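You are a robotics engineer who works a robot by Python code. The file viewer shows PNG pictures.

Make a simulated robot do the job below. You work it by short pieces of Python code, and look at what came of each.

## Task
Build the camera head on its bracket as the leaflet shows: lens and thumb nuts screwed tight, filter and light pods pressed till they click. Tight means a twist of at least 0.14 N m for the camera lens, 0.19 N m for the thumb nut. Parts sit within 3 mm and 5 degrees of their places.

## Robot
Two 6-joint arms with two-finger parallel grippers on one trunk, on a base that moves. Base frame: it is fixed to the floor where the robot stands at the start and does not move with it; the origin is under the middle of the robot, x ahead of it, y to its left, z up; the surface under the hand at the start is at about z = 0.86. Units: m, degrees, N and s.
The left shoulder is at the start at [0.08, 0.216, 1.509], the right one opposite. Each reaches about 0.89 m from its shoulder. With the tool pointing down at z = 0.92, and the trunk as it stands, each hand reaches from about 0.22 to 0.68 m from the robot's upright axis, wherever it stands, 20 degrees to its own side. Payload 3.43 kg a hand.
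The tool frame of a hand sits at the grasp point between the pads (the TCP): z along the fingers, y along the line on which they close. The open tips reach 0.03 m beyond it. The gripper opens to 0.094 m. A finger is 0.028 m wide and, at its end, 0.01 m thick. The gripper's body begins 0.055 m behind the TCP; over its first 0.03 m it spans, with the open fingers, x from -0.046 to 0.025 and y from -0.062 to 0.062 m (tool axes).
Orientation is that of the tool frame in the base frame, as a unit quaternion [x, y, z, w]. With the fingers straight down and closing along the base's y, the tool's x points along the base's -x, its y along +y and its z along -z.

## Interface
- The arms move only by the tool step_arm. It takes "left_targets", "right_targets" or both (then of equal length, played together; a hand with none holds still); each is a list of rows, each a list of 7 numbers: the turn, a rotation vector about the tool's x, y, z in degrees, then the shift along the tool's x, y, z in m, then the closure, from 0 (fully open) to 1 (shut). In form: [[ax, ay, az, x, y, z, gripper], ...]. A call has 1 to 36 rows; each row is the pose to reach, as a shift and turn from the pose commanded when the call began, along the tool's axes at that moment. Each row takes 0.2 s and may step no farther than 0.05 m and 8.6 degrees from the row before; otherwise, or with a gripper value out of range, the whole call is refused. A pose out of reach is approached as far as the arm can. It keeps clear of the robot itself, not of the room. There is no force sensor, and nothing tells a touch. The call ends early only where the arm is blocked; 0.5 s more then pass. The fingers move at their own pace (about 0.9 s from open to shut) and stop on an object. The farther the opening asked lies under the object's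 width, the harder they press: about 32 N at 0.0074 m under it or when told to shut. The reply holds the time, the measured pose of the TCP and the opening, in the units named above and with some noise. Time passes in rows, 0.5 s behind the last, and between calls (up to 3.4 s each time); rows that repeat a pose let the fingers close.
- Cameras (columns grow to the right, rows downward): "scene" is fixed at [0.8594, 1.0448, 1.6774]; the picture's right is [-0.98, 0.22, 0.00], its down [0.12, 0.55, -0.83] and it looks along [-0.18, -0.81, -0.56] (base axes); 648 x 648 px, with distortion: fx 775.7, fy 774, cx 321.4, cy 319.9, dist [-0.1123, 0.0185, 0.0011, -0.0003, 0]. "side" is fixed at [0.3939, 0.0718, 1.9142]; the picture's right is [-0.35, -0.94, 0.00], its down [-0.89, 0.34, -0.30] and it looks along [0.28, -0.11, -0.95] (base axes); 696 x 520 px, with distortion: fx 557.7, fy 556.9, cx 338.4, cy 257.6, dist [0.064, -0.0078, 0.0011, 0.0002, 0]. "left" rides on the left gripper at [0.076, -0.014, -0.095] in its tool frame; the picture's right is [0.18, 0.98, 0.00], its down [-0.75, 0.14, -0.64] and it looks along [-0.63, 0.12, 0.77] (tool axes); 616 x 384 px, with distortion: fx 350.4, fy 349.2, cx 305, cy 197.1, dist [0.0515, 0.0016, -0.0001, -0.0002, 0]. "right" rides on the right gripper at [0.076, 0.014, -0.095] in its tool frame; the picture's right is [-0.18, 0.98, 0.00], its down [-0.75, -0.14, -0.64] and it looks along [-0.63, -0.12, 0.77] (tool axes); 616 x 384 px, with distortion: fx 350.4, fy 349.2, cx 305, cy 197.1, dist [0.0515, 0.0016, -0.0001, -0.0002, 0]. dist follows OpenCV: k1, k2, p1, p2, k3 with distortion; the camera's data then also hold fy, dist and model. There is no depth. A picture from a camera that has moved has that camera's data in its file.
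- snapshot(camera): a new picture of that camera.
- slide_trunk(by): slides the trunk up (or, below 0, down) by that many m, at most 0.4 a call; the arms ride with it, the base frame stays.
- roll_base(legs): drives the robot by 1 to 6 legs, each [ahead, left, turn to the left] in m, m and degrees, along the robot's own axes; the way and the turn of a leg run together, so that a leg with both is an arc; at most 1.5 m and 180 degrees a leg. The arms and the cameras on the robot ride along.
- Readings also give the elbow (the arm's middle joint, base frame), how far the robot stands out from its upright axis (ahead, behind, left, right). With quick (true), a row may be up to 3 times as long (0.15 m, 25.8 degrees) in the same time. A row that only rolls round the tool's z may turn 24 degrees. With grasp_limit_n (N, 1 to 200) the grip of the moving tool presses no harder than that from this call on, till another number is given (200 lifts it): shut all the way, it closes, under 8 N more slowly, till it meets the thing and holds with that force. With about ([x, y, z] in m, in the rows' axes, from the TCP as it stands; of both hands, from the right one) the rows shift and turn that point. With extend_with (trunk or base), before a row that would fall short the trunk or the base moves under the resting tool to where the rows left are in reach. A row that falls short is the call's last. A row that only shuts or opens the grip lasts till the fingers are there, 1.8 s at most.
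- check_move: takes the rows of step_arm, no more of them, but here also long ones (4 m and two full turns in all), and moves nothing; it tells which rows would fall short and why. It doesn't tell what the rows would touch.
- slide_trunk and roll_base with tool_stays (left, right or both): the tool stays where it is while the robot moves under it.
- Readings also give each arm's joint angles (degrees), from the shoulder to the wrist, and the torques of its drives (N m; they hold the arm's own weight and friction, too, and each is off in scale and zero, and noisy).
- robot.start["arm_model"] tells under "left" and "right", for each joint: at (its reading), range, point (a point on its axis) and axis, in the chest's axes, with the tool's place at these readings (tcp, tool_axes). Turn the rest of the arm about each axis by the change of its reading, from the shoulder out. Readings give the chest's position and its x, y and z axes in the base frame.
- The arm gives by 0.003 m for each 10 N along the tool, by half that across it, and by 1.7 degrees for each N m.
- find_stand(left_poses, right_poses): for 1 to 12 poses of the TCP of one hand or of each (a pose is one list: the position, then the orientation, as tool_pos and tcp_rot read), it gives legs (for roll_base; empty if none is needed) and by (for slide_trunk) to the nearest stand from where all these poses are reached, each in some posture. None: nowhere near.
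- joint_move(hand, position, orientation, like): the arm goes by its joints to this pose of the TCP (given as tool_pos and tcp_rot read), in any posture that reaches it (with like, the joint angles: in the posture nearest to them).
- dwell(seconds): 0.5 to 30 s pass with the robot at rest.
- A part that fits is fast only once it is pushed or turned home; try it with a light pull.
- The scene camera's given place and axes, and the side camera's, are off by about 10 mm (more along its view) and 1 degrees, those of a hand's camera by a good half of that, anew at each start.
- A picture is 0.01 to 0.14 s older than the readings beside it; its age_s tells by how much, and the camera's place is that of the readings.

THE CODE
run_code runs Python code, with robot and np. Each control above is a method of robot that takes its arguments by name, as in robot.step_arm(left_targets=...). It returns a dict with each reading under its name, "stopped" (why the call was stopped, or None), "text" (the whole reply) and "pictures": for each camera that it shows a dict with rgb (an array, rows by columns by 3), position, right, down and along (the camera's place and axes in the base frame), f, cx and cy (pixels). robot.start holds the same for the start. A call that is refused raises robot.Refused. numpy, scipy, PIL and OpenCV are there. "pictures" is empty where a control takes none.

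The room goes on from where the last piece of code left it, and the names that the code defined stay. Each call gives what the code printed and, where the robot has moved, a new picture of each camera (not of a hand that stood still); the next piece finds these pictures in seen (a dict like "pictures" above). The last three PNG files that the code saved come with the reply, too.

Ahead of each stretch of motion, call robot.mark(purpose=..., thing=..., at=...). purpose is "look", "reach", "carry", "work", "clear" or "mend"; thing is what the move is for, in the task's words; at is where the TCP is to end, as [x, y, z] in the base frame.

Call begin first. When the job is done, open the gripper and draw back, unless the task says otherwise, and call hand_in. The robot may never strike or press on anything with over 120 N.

Request:
begin()

```text
The code runs in /workdir/runs/start0.
time_s: 0.0
left_tool_pos: [0.6267, 0.1213, 1.1354]
left_tcp_rot: [0.0, 1.0, 0.0, 0.0]
left_opening: 0.0939
left_joint angles: [-9.8, 37.5, 0.0, 76.9, 0.0, -114.4, 9.8]
left_joint torques: [0.67, 25.12, -0.9, 5.4, 0.01, 0.12, -0.19]
left_elbow: [0.3277, 0.1739, 1.244]
right_tool_pos: [0.4889, -0.4375, 1.0005]
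right_tcp_rot: [0.0, 1.0, -0.001, 0.001]
right_opening: 0.0941
right_joint angles: [28.5, 17.8, 0.0, 84.3, 0.0, -102.1, -28.5]
right_joint torques: [-0.29, 14.68, -0.24, 7.72, -0.02, -0.01, -0.04]
right_elbow: [0.2058, -0.2853, 1.1753]
trunk travel left (down, up): [-0.84, 0.0]
robot x, y, heading: [-0.0015, -0.001, -0.2]
stands out: [0.673, 0.332, 0.304, 0.499]
chest position: [0.0005, -0.0006, 1.5086]
chest axes: [[1.0, 0.0, -0.0003], [0.0, 1.0, 0.0001], [0.0003, -0.0001, 1.0]]
at 0 s; pictures: scene, right, left, side
```

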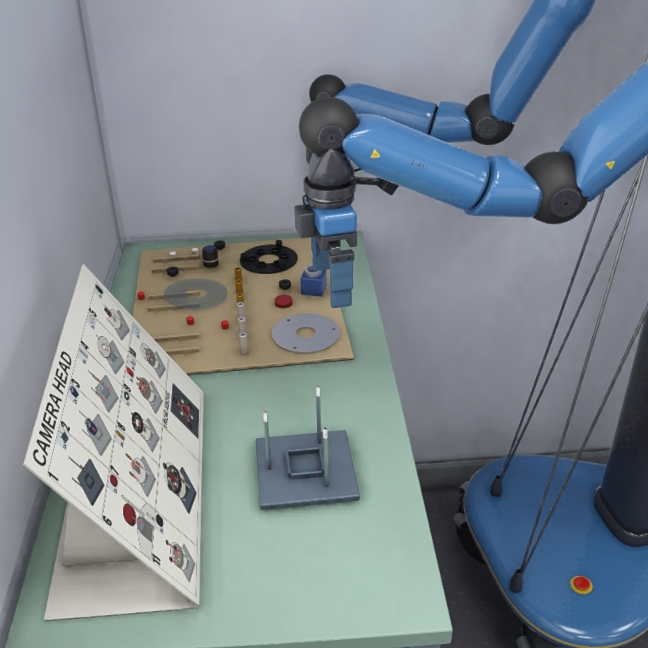

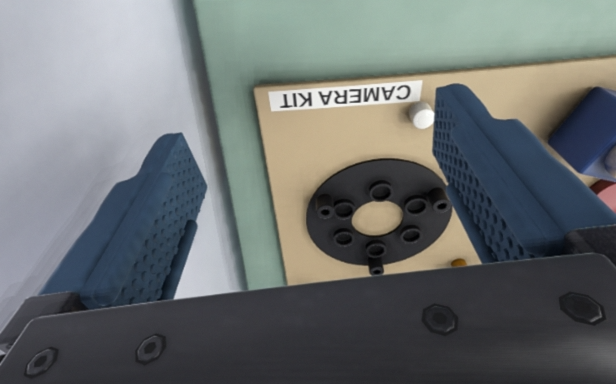

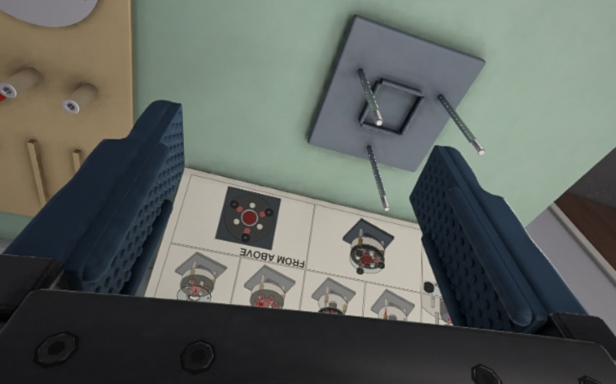

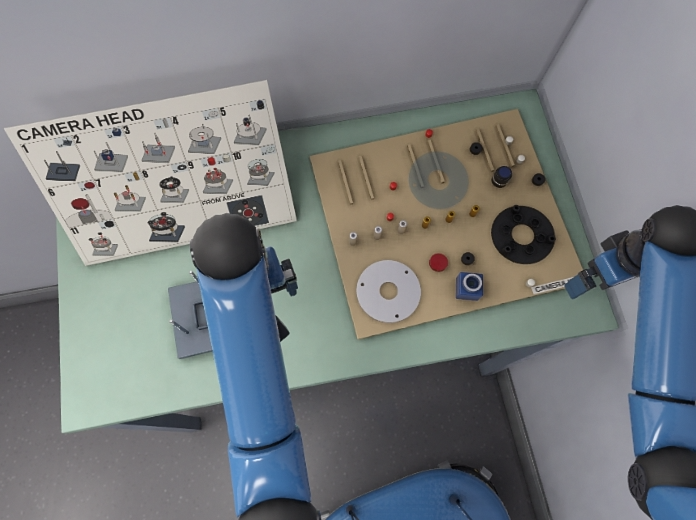

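```python
import cv2, numpy as np
from PIL import Image
print(robot.start.keys())
P=robot.start['pictures']
for k,v in P.items():
    print(k,{a:(b if a!='rgb' else b.shape) for a,b in v.items()})
print(robot.start['arm_model'])
print(robot.start['text'])
def crop(img,x0,y0,x1,y1,s,name,interp=cv2.INTER_CUBIC):
    c=img[y0:y1,x0:x1]
    c=cv2.resize(c,None,fx=s,fy=s,interpolation=interp)
    Image.fromarray(c).save(name)
crop(P['side']['rgb'],0,70,310,280,5,'a.png')
crop(P['side']['rgb'],300,95,600,350,5,'b.png')
crop(P['scene']['rgb'],110,225,370,385,5,'c.png')
```

```text
dict_keys(['stopped', 'text', 'time_s', 'left_tool_pos', 'left_tcp_rot', 'left_opening', 'left_joint angles', 'left_joint torques', 'left_elbow', 'right_tool_pos', 'right_tcp_rot', 'right_opening', 'right_joint angles', 'right_joint torques', 'right_elbow', 'trunk travel left (down, up)', 'robot x, y, heading', 'stands out', 'chest position', 'chest axes', 'pictures', 'arm_model'])
scene {'position': array([0.8594, 1.0448, 1.6774]), 'right': array([-0.9758,  0.2186,  0.    ]), 'down': array([ 0.1231,  0.5493, -0.8265]), 'along': array([-0.1807, -0.8065, -0.5629]), 'f': 775.7, 'cx': 321.4, 'cy': 319.9, 'fy': 774.0, 'dist': array([-0.1123,  0.0185,  0.0011, -0.0003,  0.    ]), 'model': 'radial', 'age_s': 0.054, 'rgb': (648, 648, 3)}
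right {'position': array([ 0.4114, -0.4229,  1.096 ]), 'right': array([ 1.831e-01,  9.831e-01, -4.000e-04]), 'down': array([ 0.7539, -0.1402,  0.6418]), 'along': array([ 0.6309, -0.1179, -0.7668]), 'f': 350.4, 'cx': 305.0, 'cy': 197.1, 'fy': 349.2, 'dist': array([ 0.0515,  0.0016, -0.0001, -0.0002,  0.    ]), 'model': 'radial', 'age_s': 0.019, 'rgb': (384, 616, 3)}
left {'position': array([0.5511, 0.1071, 1.2314]), 'right': array([-1.839e-01,  9.829e-01, -7.000e-04]), 'down': array([0.7539, 0.1415, 0.6415]), 'along': array([ 0.6307,  0.1175, -0.7671]), 'f': 350.4, 'cx': 305.0, 'cy': 197.1, 'fy': 349.2, 'dist': array([ 0.0515,  0.0016, -0.0001, -0.0002,  0.    ]), 'model': 'radial', 'age_s': 0.016, 'rgb': (384, 616, 3)}
side {'position': array([0.3939, 0.0718, 1.9142]), 'right': array([-0.3529, -0.9356,  0.    ]), 'down': array([-0.8915,  0.3363, -0.3037]), 'along': array([ 0.2842, -0.1072, -0.9528]), 'f': 557.7, 'cx': 338.4, 'cy': 257.6, 'fy': 556.9, 'dist': array([ 0.064 , -0.0078,  0.0011,  0.0002,  0.    ]), 'model': 'radial', 'age_s': 0.078, 'rgb': (520, 696, 3)}
{'left': {'at': [-9.82, 37.48, 0.0, 76.9, 0.0, -114.37, 9.82], 'range': [[-107.0, 107.0], [-66.0, 124.0], [0.0, 0.0], [2.0, 147.0], [-164.0, 164.0], [-115.0, 115.0], [-172.0, 172.0]], 'point': [[0.0796, 0.2157, 0.1021], [0.0796, 0.2157, 0.0002], [0.1448, 0.2044, -0.086], [0.3259, 0.1731, -0.2648], [0.4322, 0.1547, -0.2565], [0.626, 0.1212, -0.1673], [0.626, 0.1212, -0.2373]], 'axis': [[-0.0003, 0.0001, 1.0], [-0.1705, -0.9853, 0.0], [0.0, 0.0, 0.0], [-0.1705, -0.9853, 0.0], [-0.8974, 0.1553, -0.413], [-0.1705, -0.9854, 0.0], [-0.0004, 0.0001, 1.0]], 'slides': [False, False, False, False, False, False, False], 'tcp': [0.626, 0.1211, -0.3723], 'tool_axes': [[-1.0, 0.0, -0.0004], [0.0, 1.0, -0.0001], [0.0004, -0.0001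, -1.0]]}, 'right': {'at': [28.49, 17.79, 0.0, 84.28, 0.0, -102.06, -28.49], 'range': [[-107.0, 107.0], [-66.0, 124.0], [0.0, 0.0], [2.0, 147.0], [-164.0, 164.0], [-115.0, 115.0], [-172.0, 172.0]], 'point': [[0.0796, -0.2155, 0.1021], [0.0796, -0.2155, 0.0002], [0.1088, -0.2314, -0.1033], [0.208, -0.2852, -0.3335], [0.3021, -0.3363, -0.3484], [0.4877, -0.437, -0.3032], [0.4877, -0.437, -0.3732]], 'axis': [[0.0003, -0.0001, -1.0], [-0.477, -0.8789, -0.0001], [0.0, 0.0, 0.0], [-0.477, -0.8789, -0.0001], [0.8594, -0.4665, 0.2093], [-0.477, -0.8789, 0.0], [0.0003, -0.0002, -1.0]], 'slides': [False, False, False, False, False, False, False], 'tcp': [0.4878, -0.437, -0.5082], 'tool_axes': [[-1.0, 0.0001, -0.0003], [0.0001, 1.0, -0.0002], [0.0003, -0.0002, -1.0]]}}
time_s: 0.0
left_tool_pos: [0.6267, 0.1213, 1.1354]
left_tcp_rot: [0.0, 1.0, 0.0, 0.0]
left_opening: 0.0939
left_joint angles: [-9.8, 37.5, 0.0, 76.9, 0.0, -114.4, 9.8]
left_joint torques: [0.67, 25.12, -0.9, 5.4, 0.01, 0.12, -0.19]
left_elbow: [0.3277, 0.1739, 1.244]
right_tool_pos: [0.4889, -0.4375, 1.0005]
right_tcp_rot: [0.0, 1.0, -0.001, 0.001]
right_opening: 0.0941
right_joint angles: [28.5, 17.8, 0.0, 84.3, 0.0, -102.1, -28.5]
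right_joint torques: [-0.29, 14.68, -0.24, 7.72, -0.02, -0.01, -0.04]
right_elbow: [0.2058, -0.2853, 1.1753]
trunk travel left (down, up): [-0.84, 0.0]
robot x, y, heading: [-0.0015, -0.001, -0.2]
stands out: [0.673, 0.332, 0.304, 0.499]
chest position: [0.0005, -0.0006, 1.5086]
chest axes: [[1.0, 0.0, -0.0003], [0.0, 1.0, 0.0001], [0.0003, -0.0001, 1.0]]
at 0 s; pictures: a.png, b.png, c.png
```

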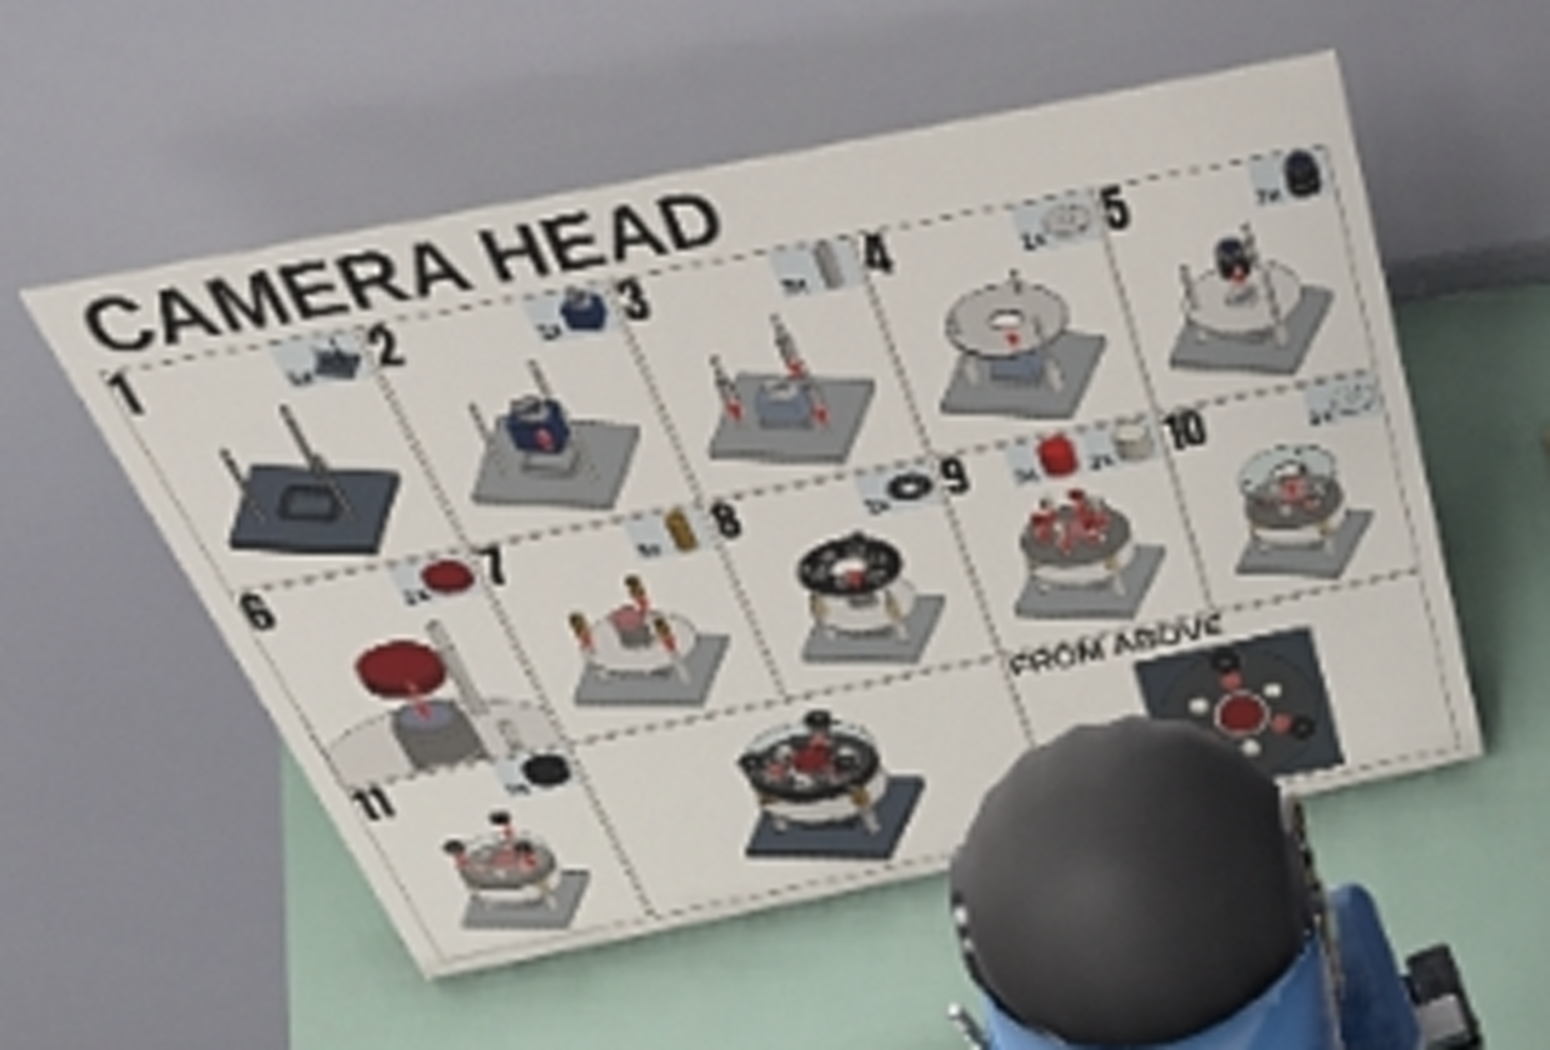

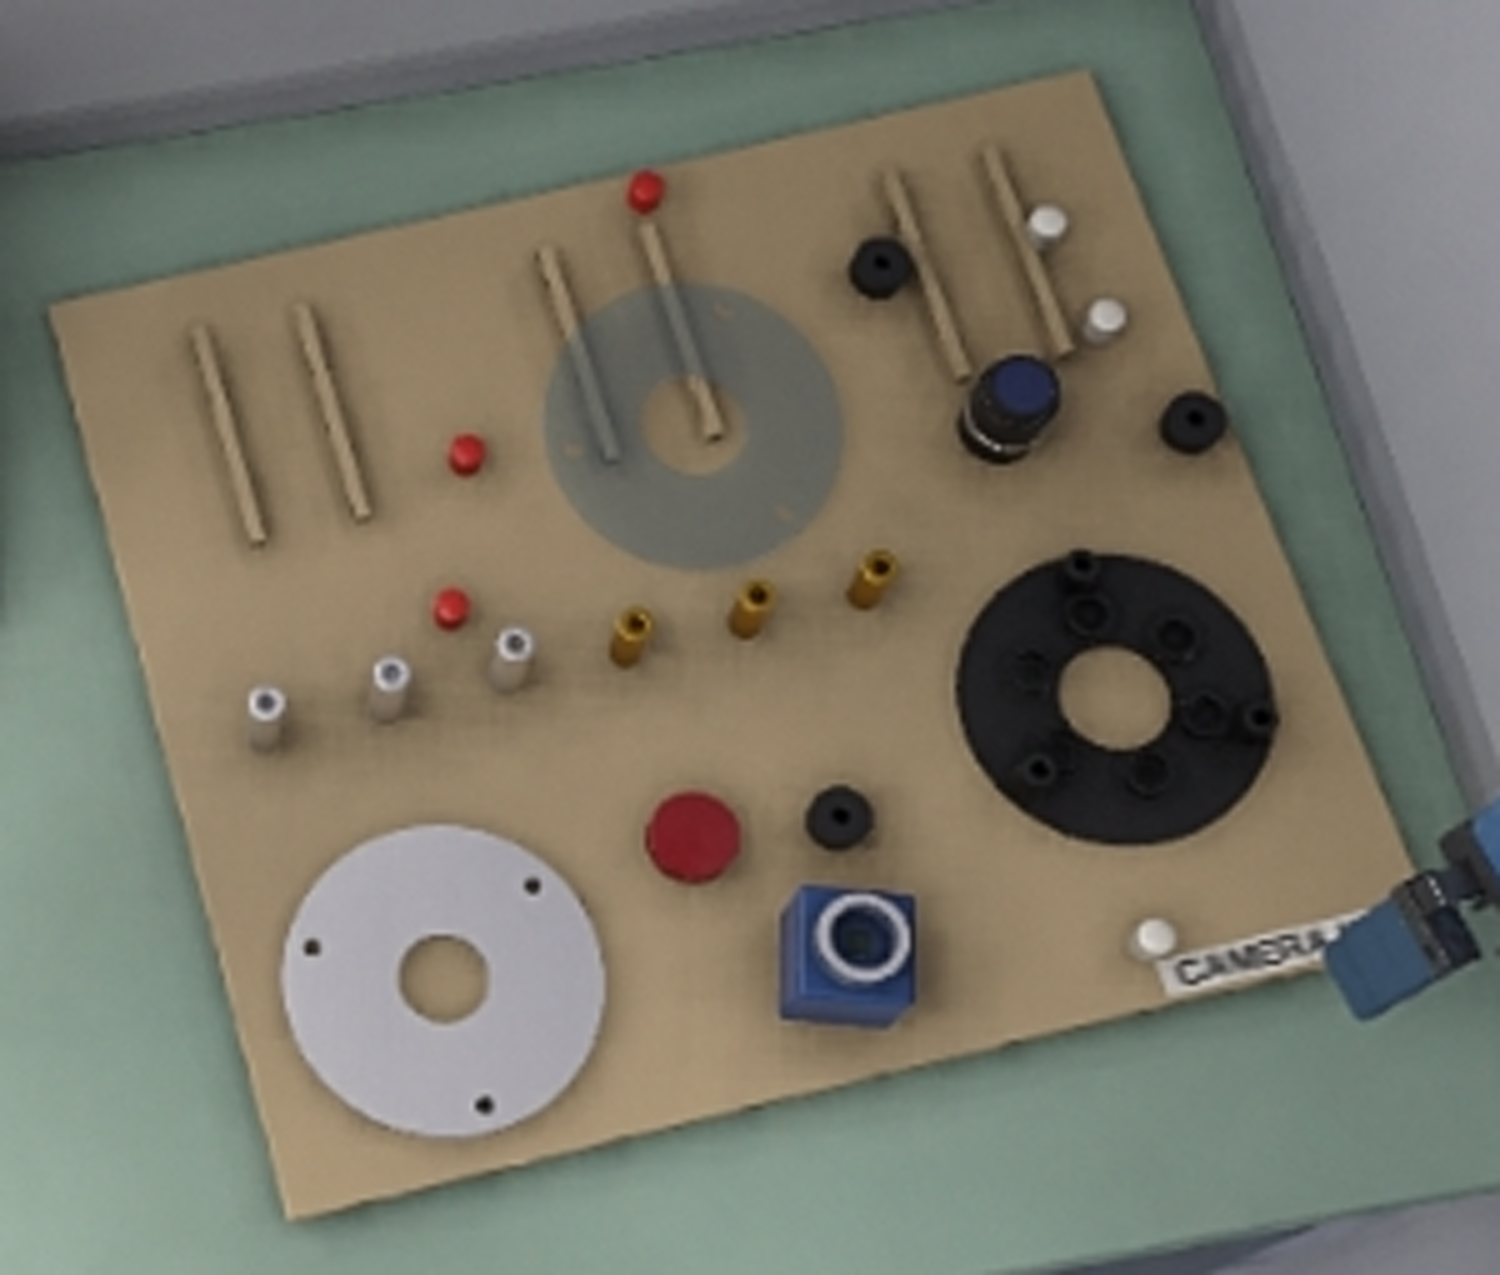

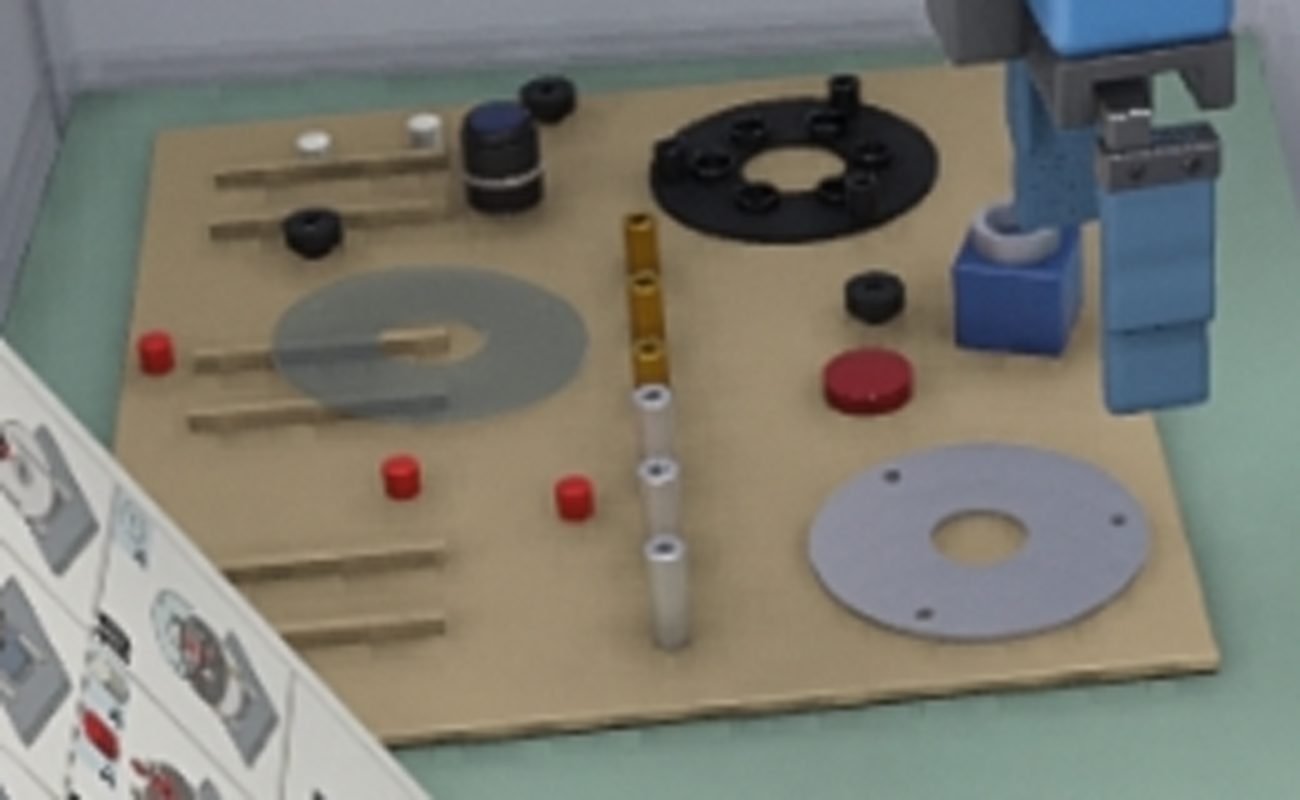

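```python
import time
def snap(cam,n=1):
    acc=None
    for i in range(n):
        r=robot.snapshot(camera=cam)
        p=r['pictures'][cam]
        a=p['rgb'].astype(np.float32)
        acc=a if acc is None else acc+a
    p=dict(p); p['f32']=acc/n; p['rgb']=np.clip(acc/n+0.5,0,255).astype(np.uint8); p['r']={k:v for k,v in r.items() if k!='pictures'}
    return p
t=time.time()
S0={c:snap(c,6) for c in ['scene','side','left','right']}
print(time.time()-t, S0['right']['r']['time_s'])
print(S0['right']['r']['text'])
crop(S0['left']['rgb'],130,150,470,340,4,'a.png')
crop(S0['left']['rgb'],290,0,510,220,6,'b.png')
crop(S0['scene']['rgb'],230,370,380,520,8,'c.png')
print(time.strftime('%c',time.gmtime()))
```

```text
Traceback (most recent call last):
  File "code2", line 14, in <module>
    print(time.time()-t, S0['right']['r']['time_s'])
                         ~~~~~~~~~~~~~~~~^^^^^^^^^^
KeyError: 'time_s'
at 0 s; pictures: none, as the robot has not moved
```

```python
print(S0['right']['r'])
crop(S0['left']['rgb'],130,150,470,340,4,'a.png')
crop(S0['left']['rgb'],290,0,510,220,6,'b.png')
crop(S0['scene']['rgb'],230,370,380,520,8,'c.png')
```

```text
{'stopped': None, 'text': 'taken', 'taken': ''}
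at 0 s; pictures: a.png, b.png, c.png
```

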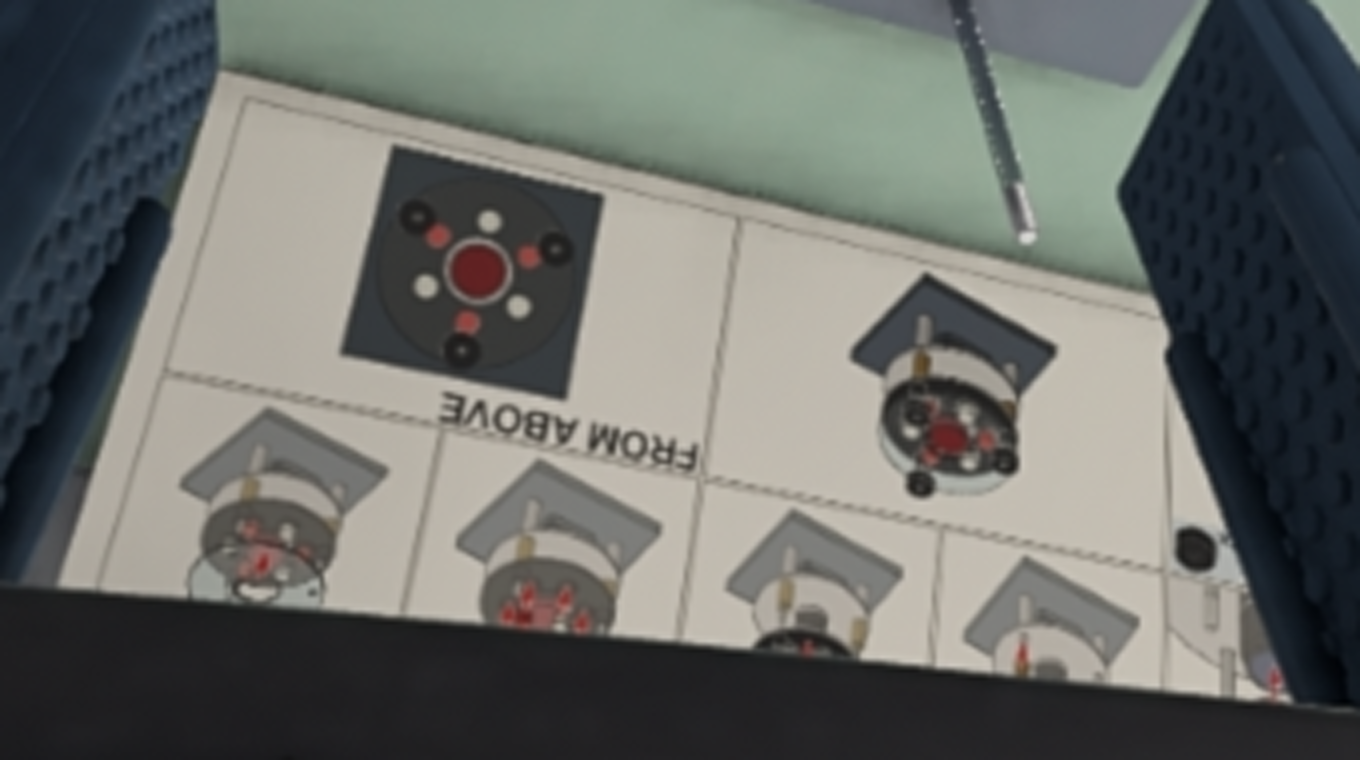

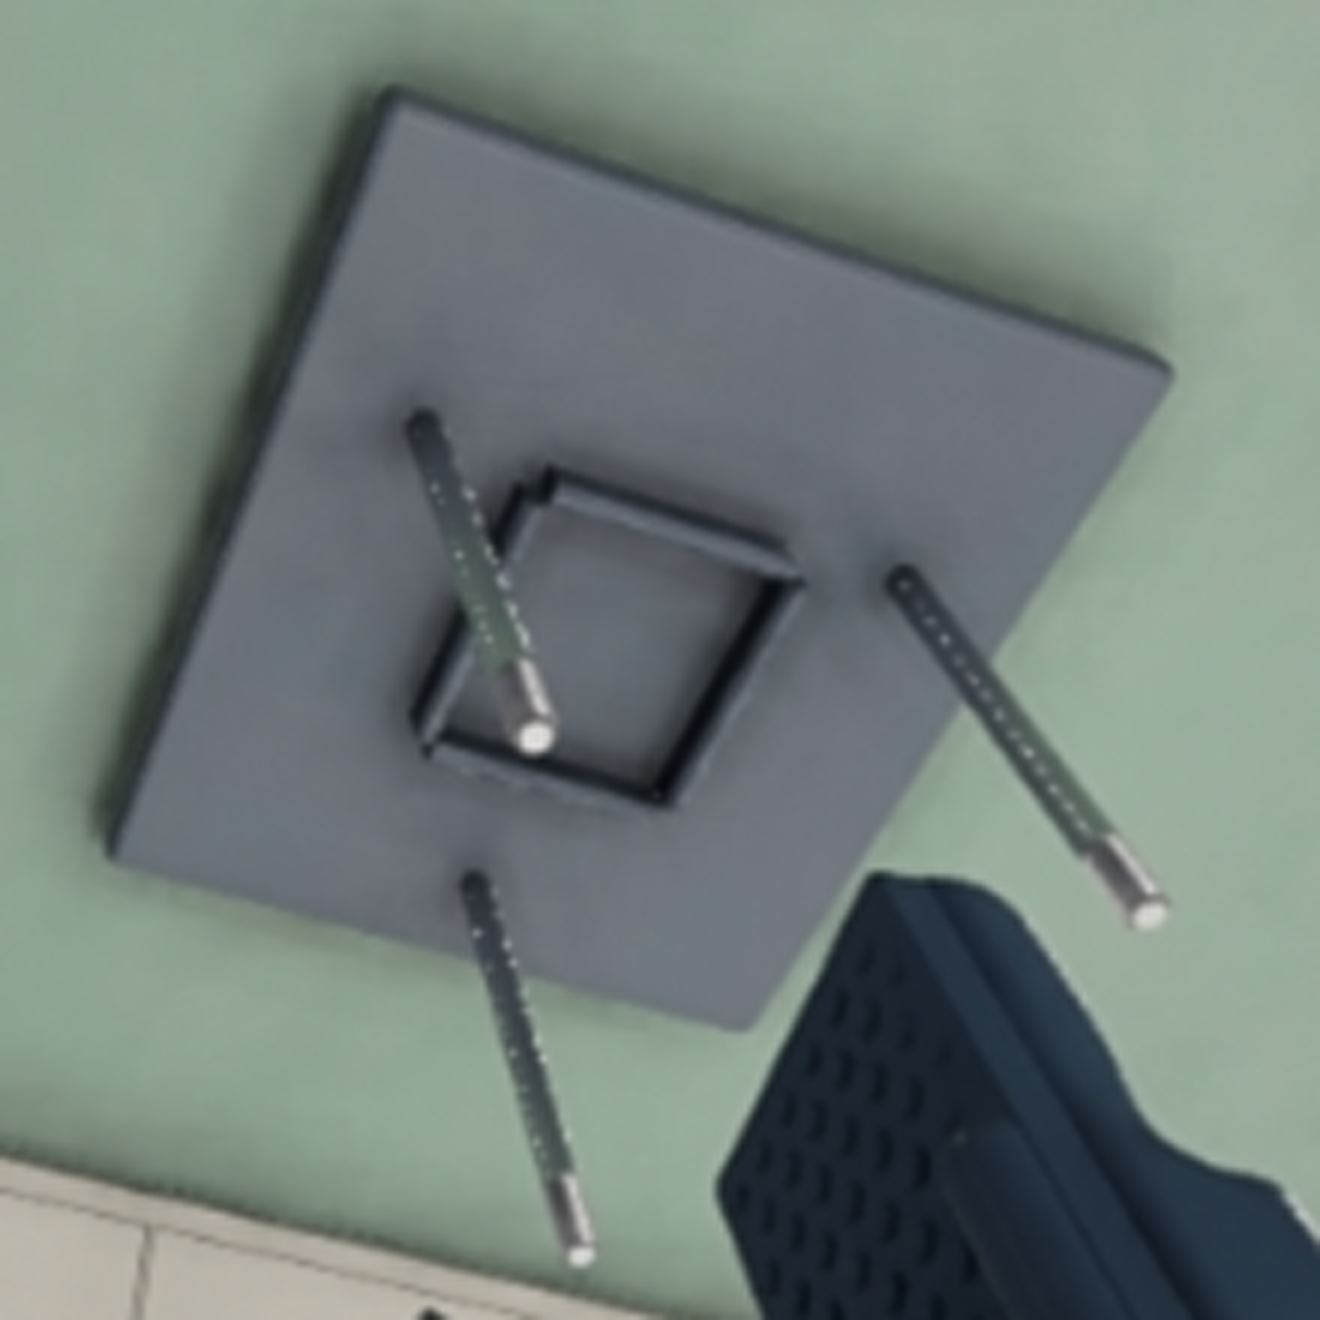

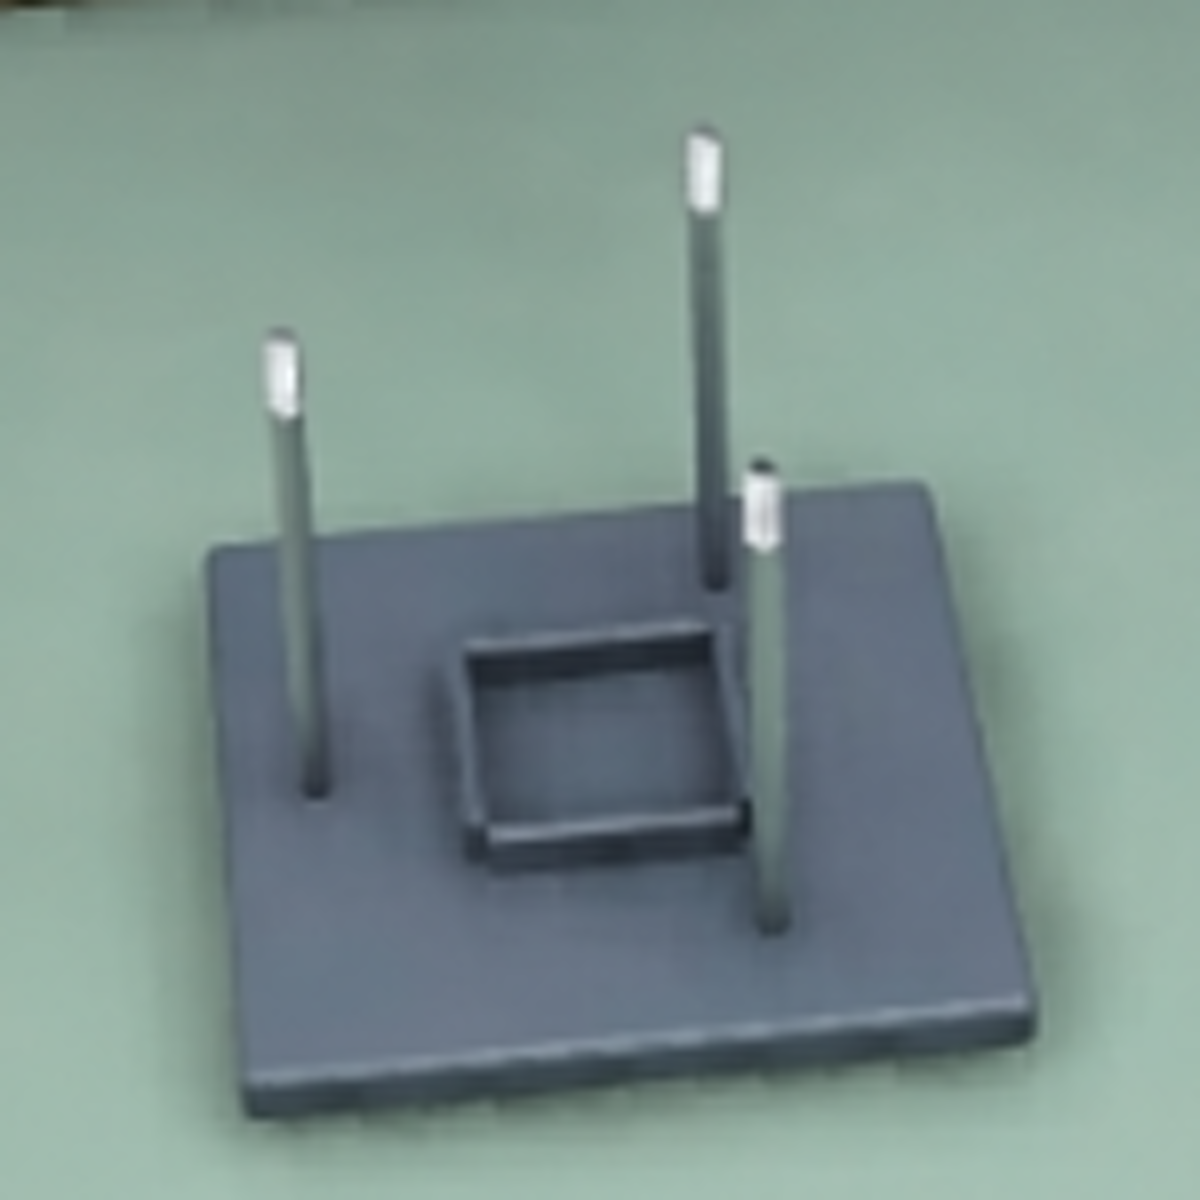

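```python
from scipy.spatial.transform import Rotation as Rot
from scipy.optimize import least_squares
np.set_printoptions(precision=4,suppress=True,linewidth=160)
def orth(M):
    U,_,Vt=np.linalg.svd(M); return U@Vt
class Cam:
    def __init__(s,p=None):
        if p is None: return
        s.R=orth(np.array([p['right'],p['down'],p['along']]).T)  # cam->base
        s.t=np.array(p['position'],float)
        s.K=np.array([[p['f'],0,p['cx']],[0,p['fy'],p['cy']],[0,0,1.]]); s.d=np.array(p['dist'],float)
    def moved(s,R,t):
        c=Cam(); c.R=R; c.t=np.array(t); c.K=s.K; c.d=s.d; return c
    def adj(s,x):
        return s.moved(s.R@Rot.from_rotvec(x[:3]).as_matrix(), s.t+s.R@x[3:6])
    def proj(s,P):
        P=np.asarray(P,float); sh=P.shape; q=(P.reshape(-1,3)-s.t)@s.R
        x=q[:,0]/q[:,2]; y=q[:,1]/q[:,2]; r2=x*x+y*y
        k1,k2,p1,p2,k3=s.d; f=1+k1*r2+k2*r2*r2+k3*r2**3
        xd=x*f+2*p1*x*y+p2*(r2+2*x*x); yd=y*f+p1*(r2+2*y*y)+2*p2*x*y
        return np.stack([s.K[0,0]*xd+s.K[0,2],s.K[1,1]*yd+s.K[1,2]],-1).reshape(sh[:-1]+(2,))
    def ray(s,uv):
        uv=np.asarray(uv,float); sh=uv.shape
        n=cv2.undistortPointsIter(uv.reshape(-1,1,2),s.K,s.d,None,None,(3,50,1e-10)).reshape(-1,2)
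        d=np.c_[n,np.ones(len(n))]@s.R.T
        d/=np.linalg.norm(d,axis=1,keepdims=True)
        return d.reshape(sh[:-1]+(3,))
    def onz(s,uv,z):
        d=s.ray(uv); return s.t+d*((z-s.t[2])/d[...,2])[...,None]
def tri(obs):
    A=np.zeros((3,3));b=np.zeros(3)
    for c,uv in obs:
        d=c.ray(uv); M=np.eye(3)-np.outer(d,d); A+=M; b+=M@c.t
    return np.linalg.solve(A,b)
C0={k:Cam(v) for k,v in S0.items()}
def uncrop(x0,y0,s,pts):
    return (np.array(pts,float)+0.5)/s-0.5+np.array([x0,y0])
# leaflet rectification from side
src=uncrop(0,70,5,[[20,292],[1333,50],[1484,752],[432,978]]).astype(np.float32)
W,H=1700,1300
Hm=cv2.getPerspectiveTransform(src,np.float32([[0,0],[W,0],[W,H],[0,H]]))
Image.fromarray(cv2.warpPerspective(S0['side']['rgb'],Hm,(W,H),flags=cv2.INTER_LANCZOS4)).save('a.png')
src=np.float32([[24,464],[83,264],[203,391],[199,604]])
Hm=cv2.getPerspectiveTransform(src,np.float32([[0,0],[W,0],[W,H],[0,H]]))
Image.fromarray(cv2.warpPerspective(S0['scene']['rgb'],Hm,(W,H),flags=cv2.INTER_LANCZOS4)).save('b.png')
crop(S0['right']['rgb'],250,60,616,290,4,'c.png')
```

```text
at 0 s; pictures: a.png, b.png, c.png
```

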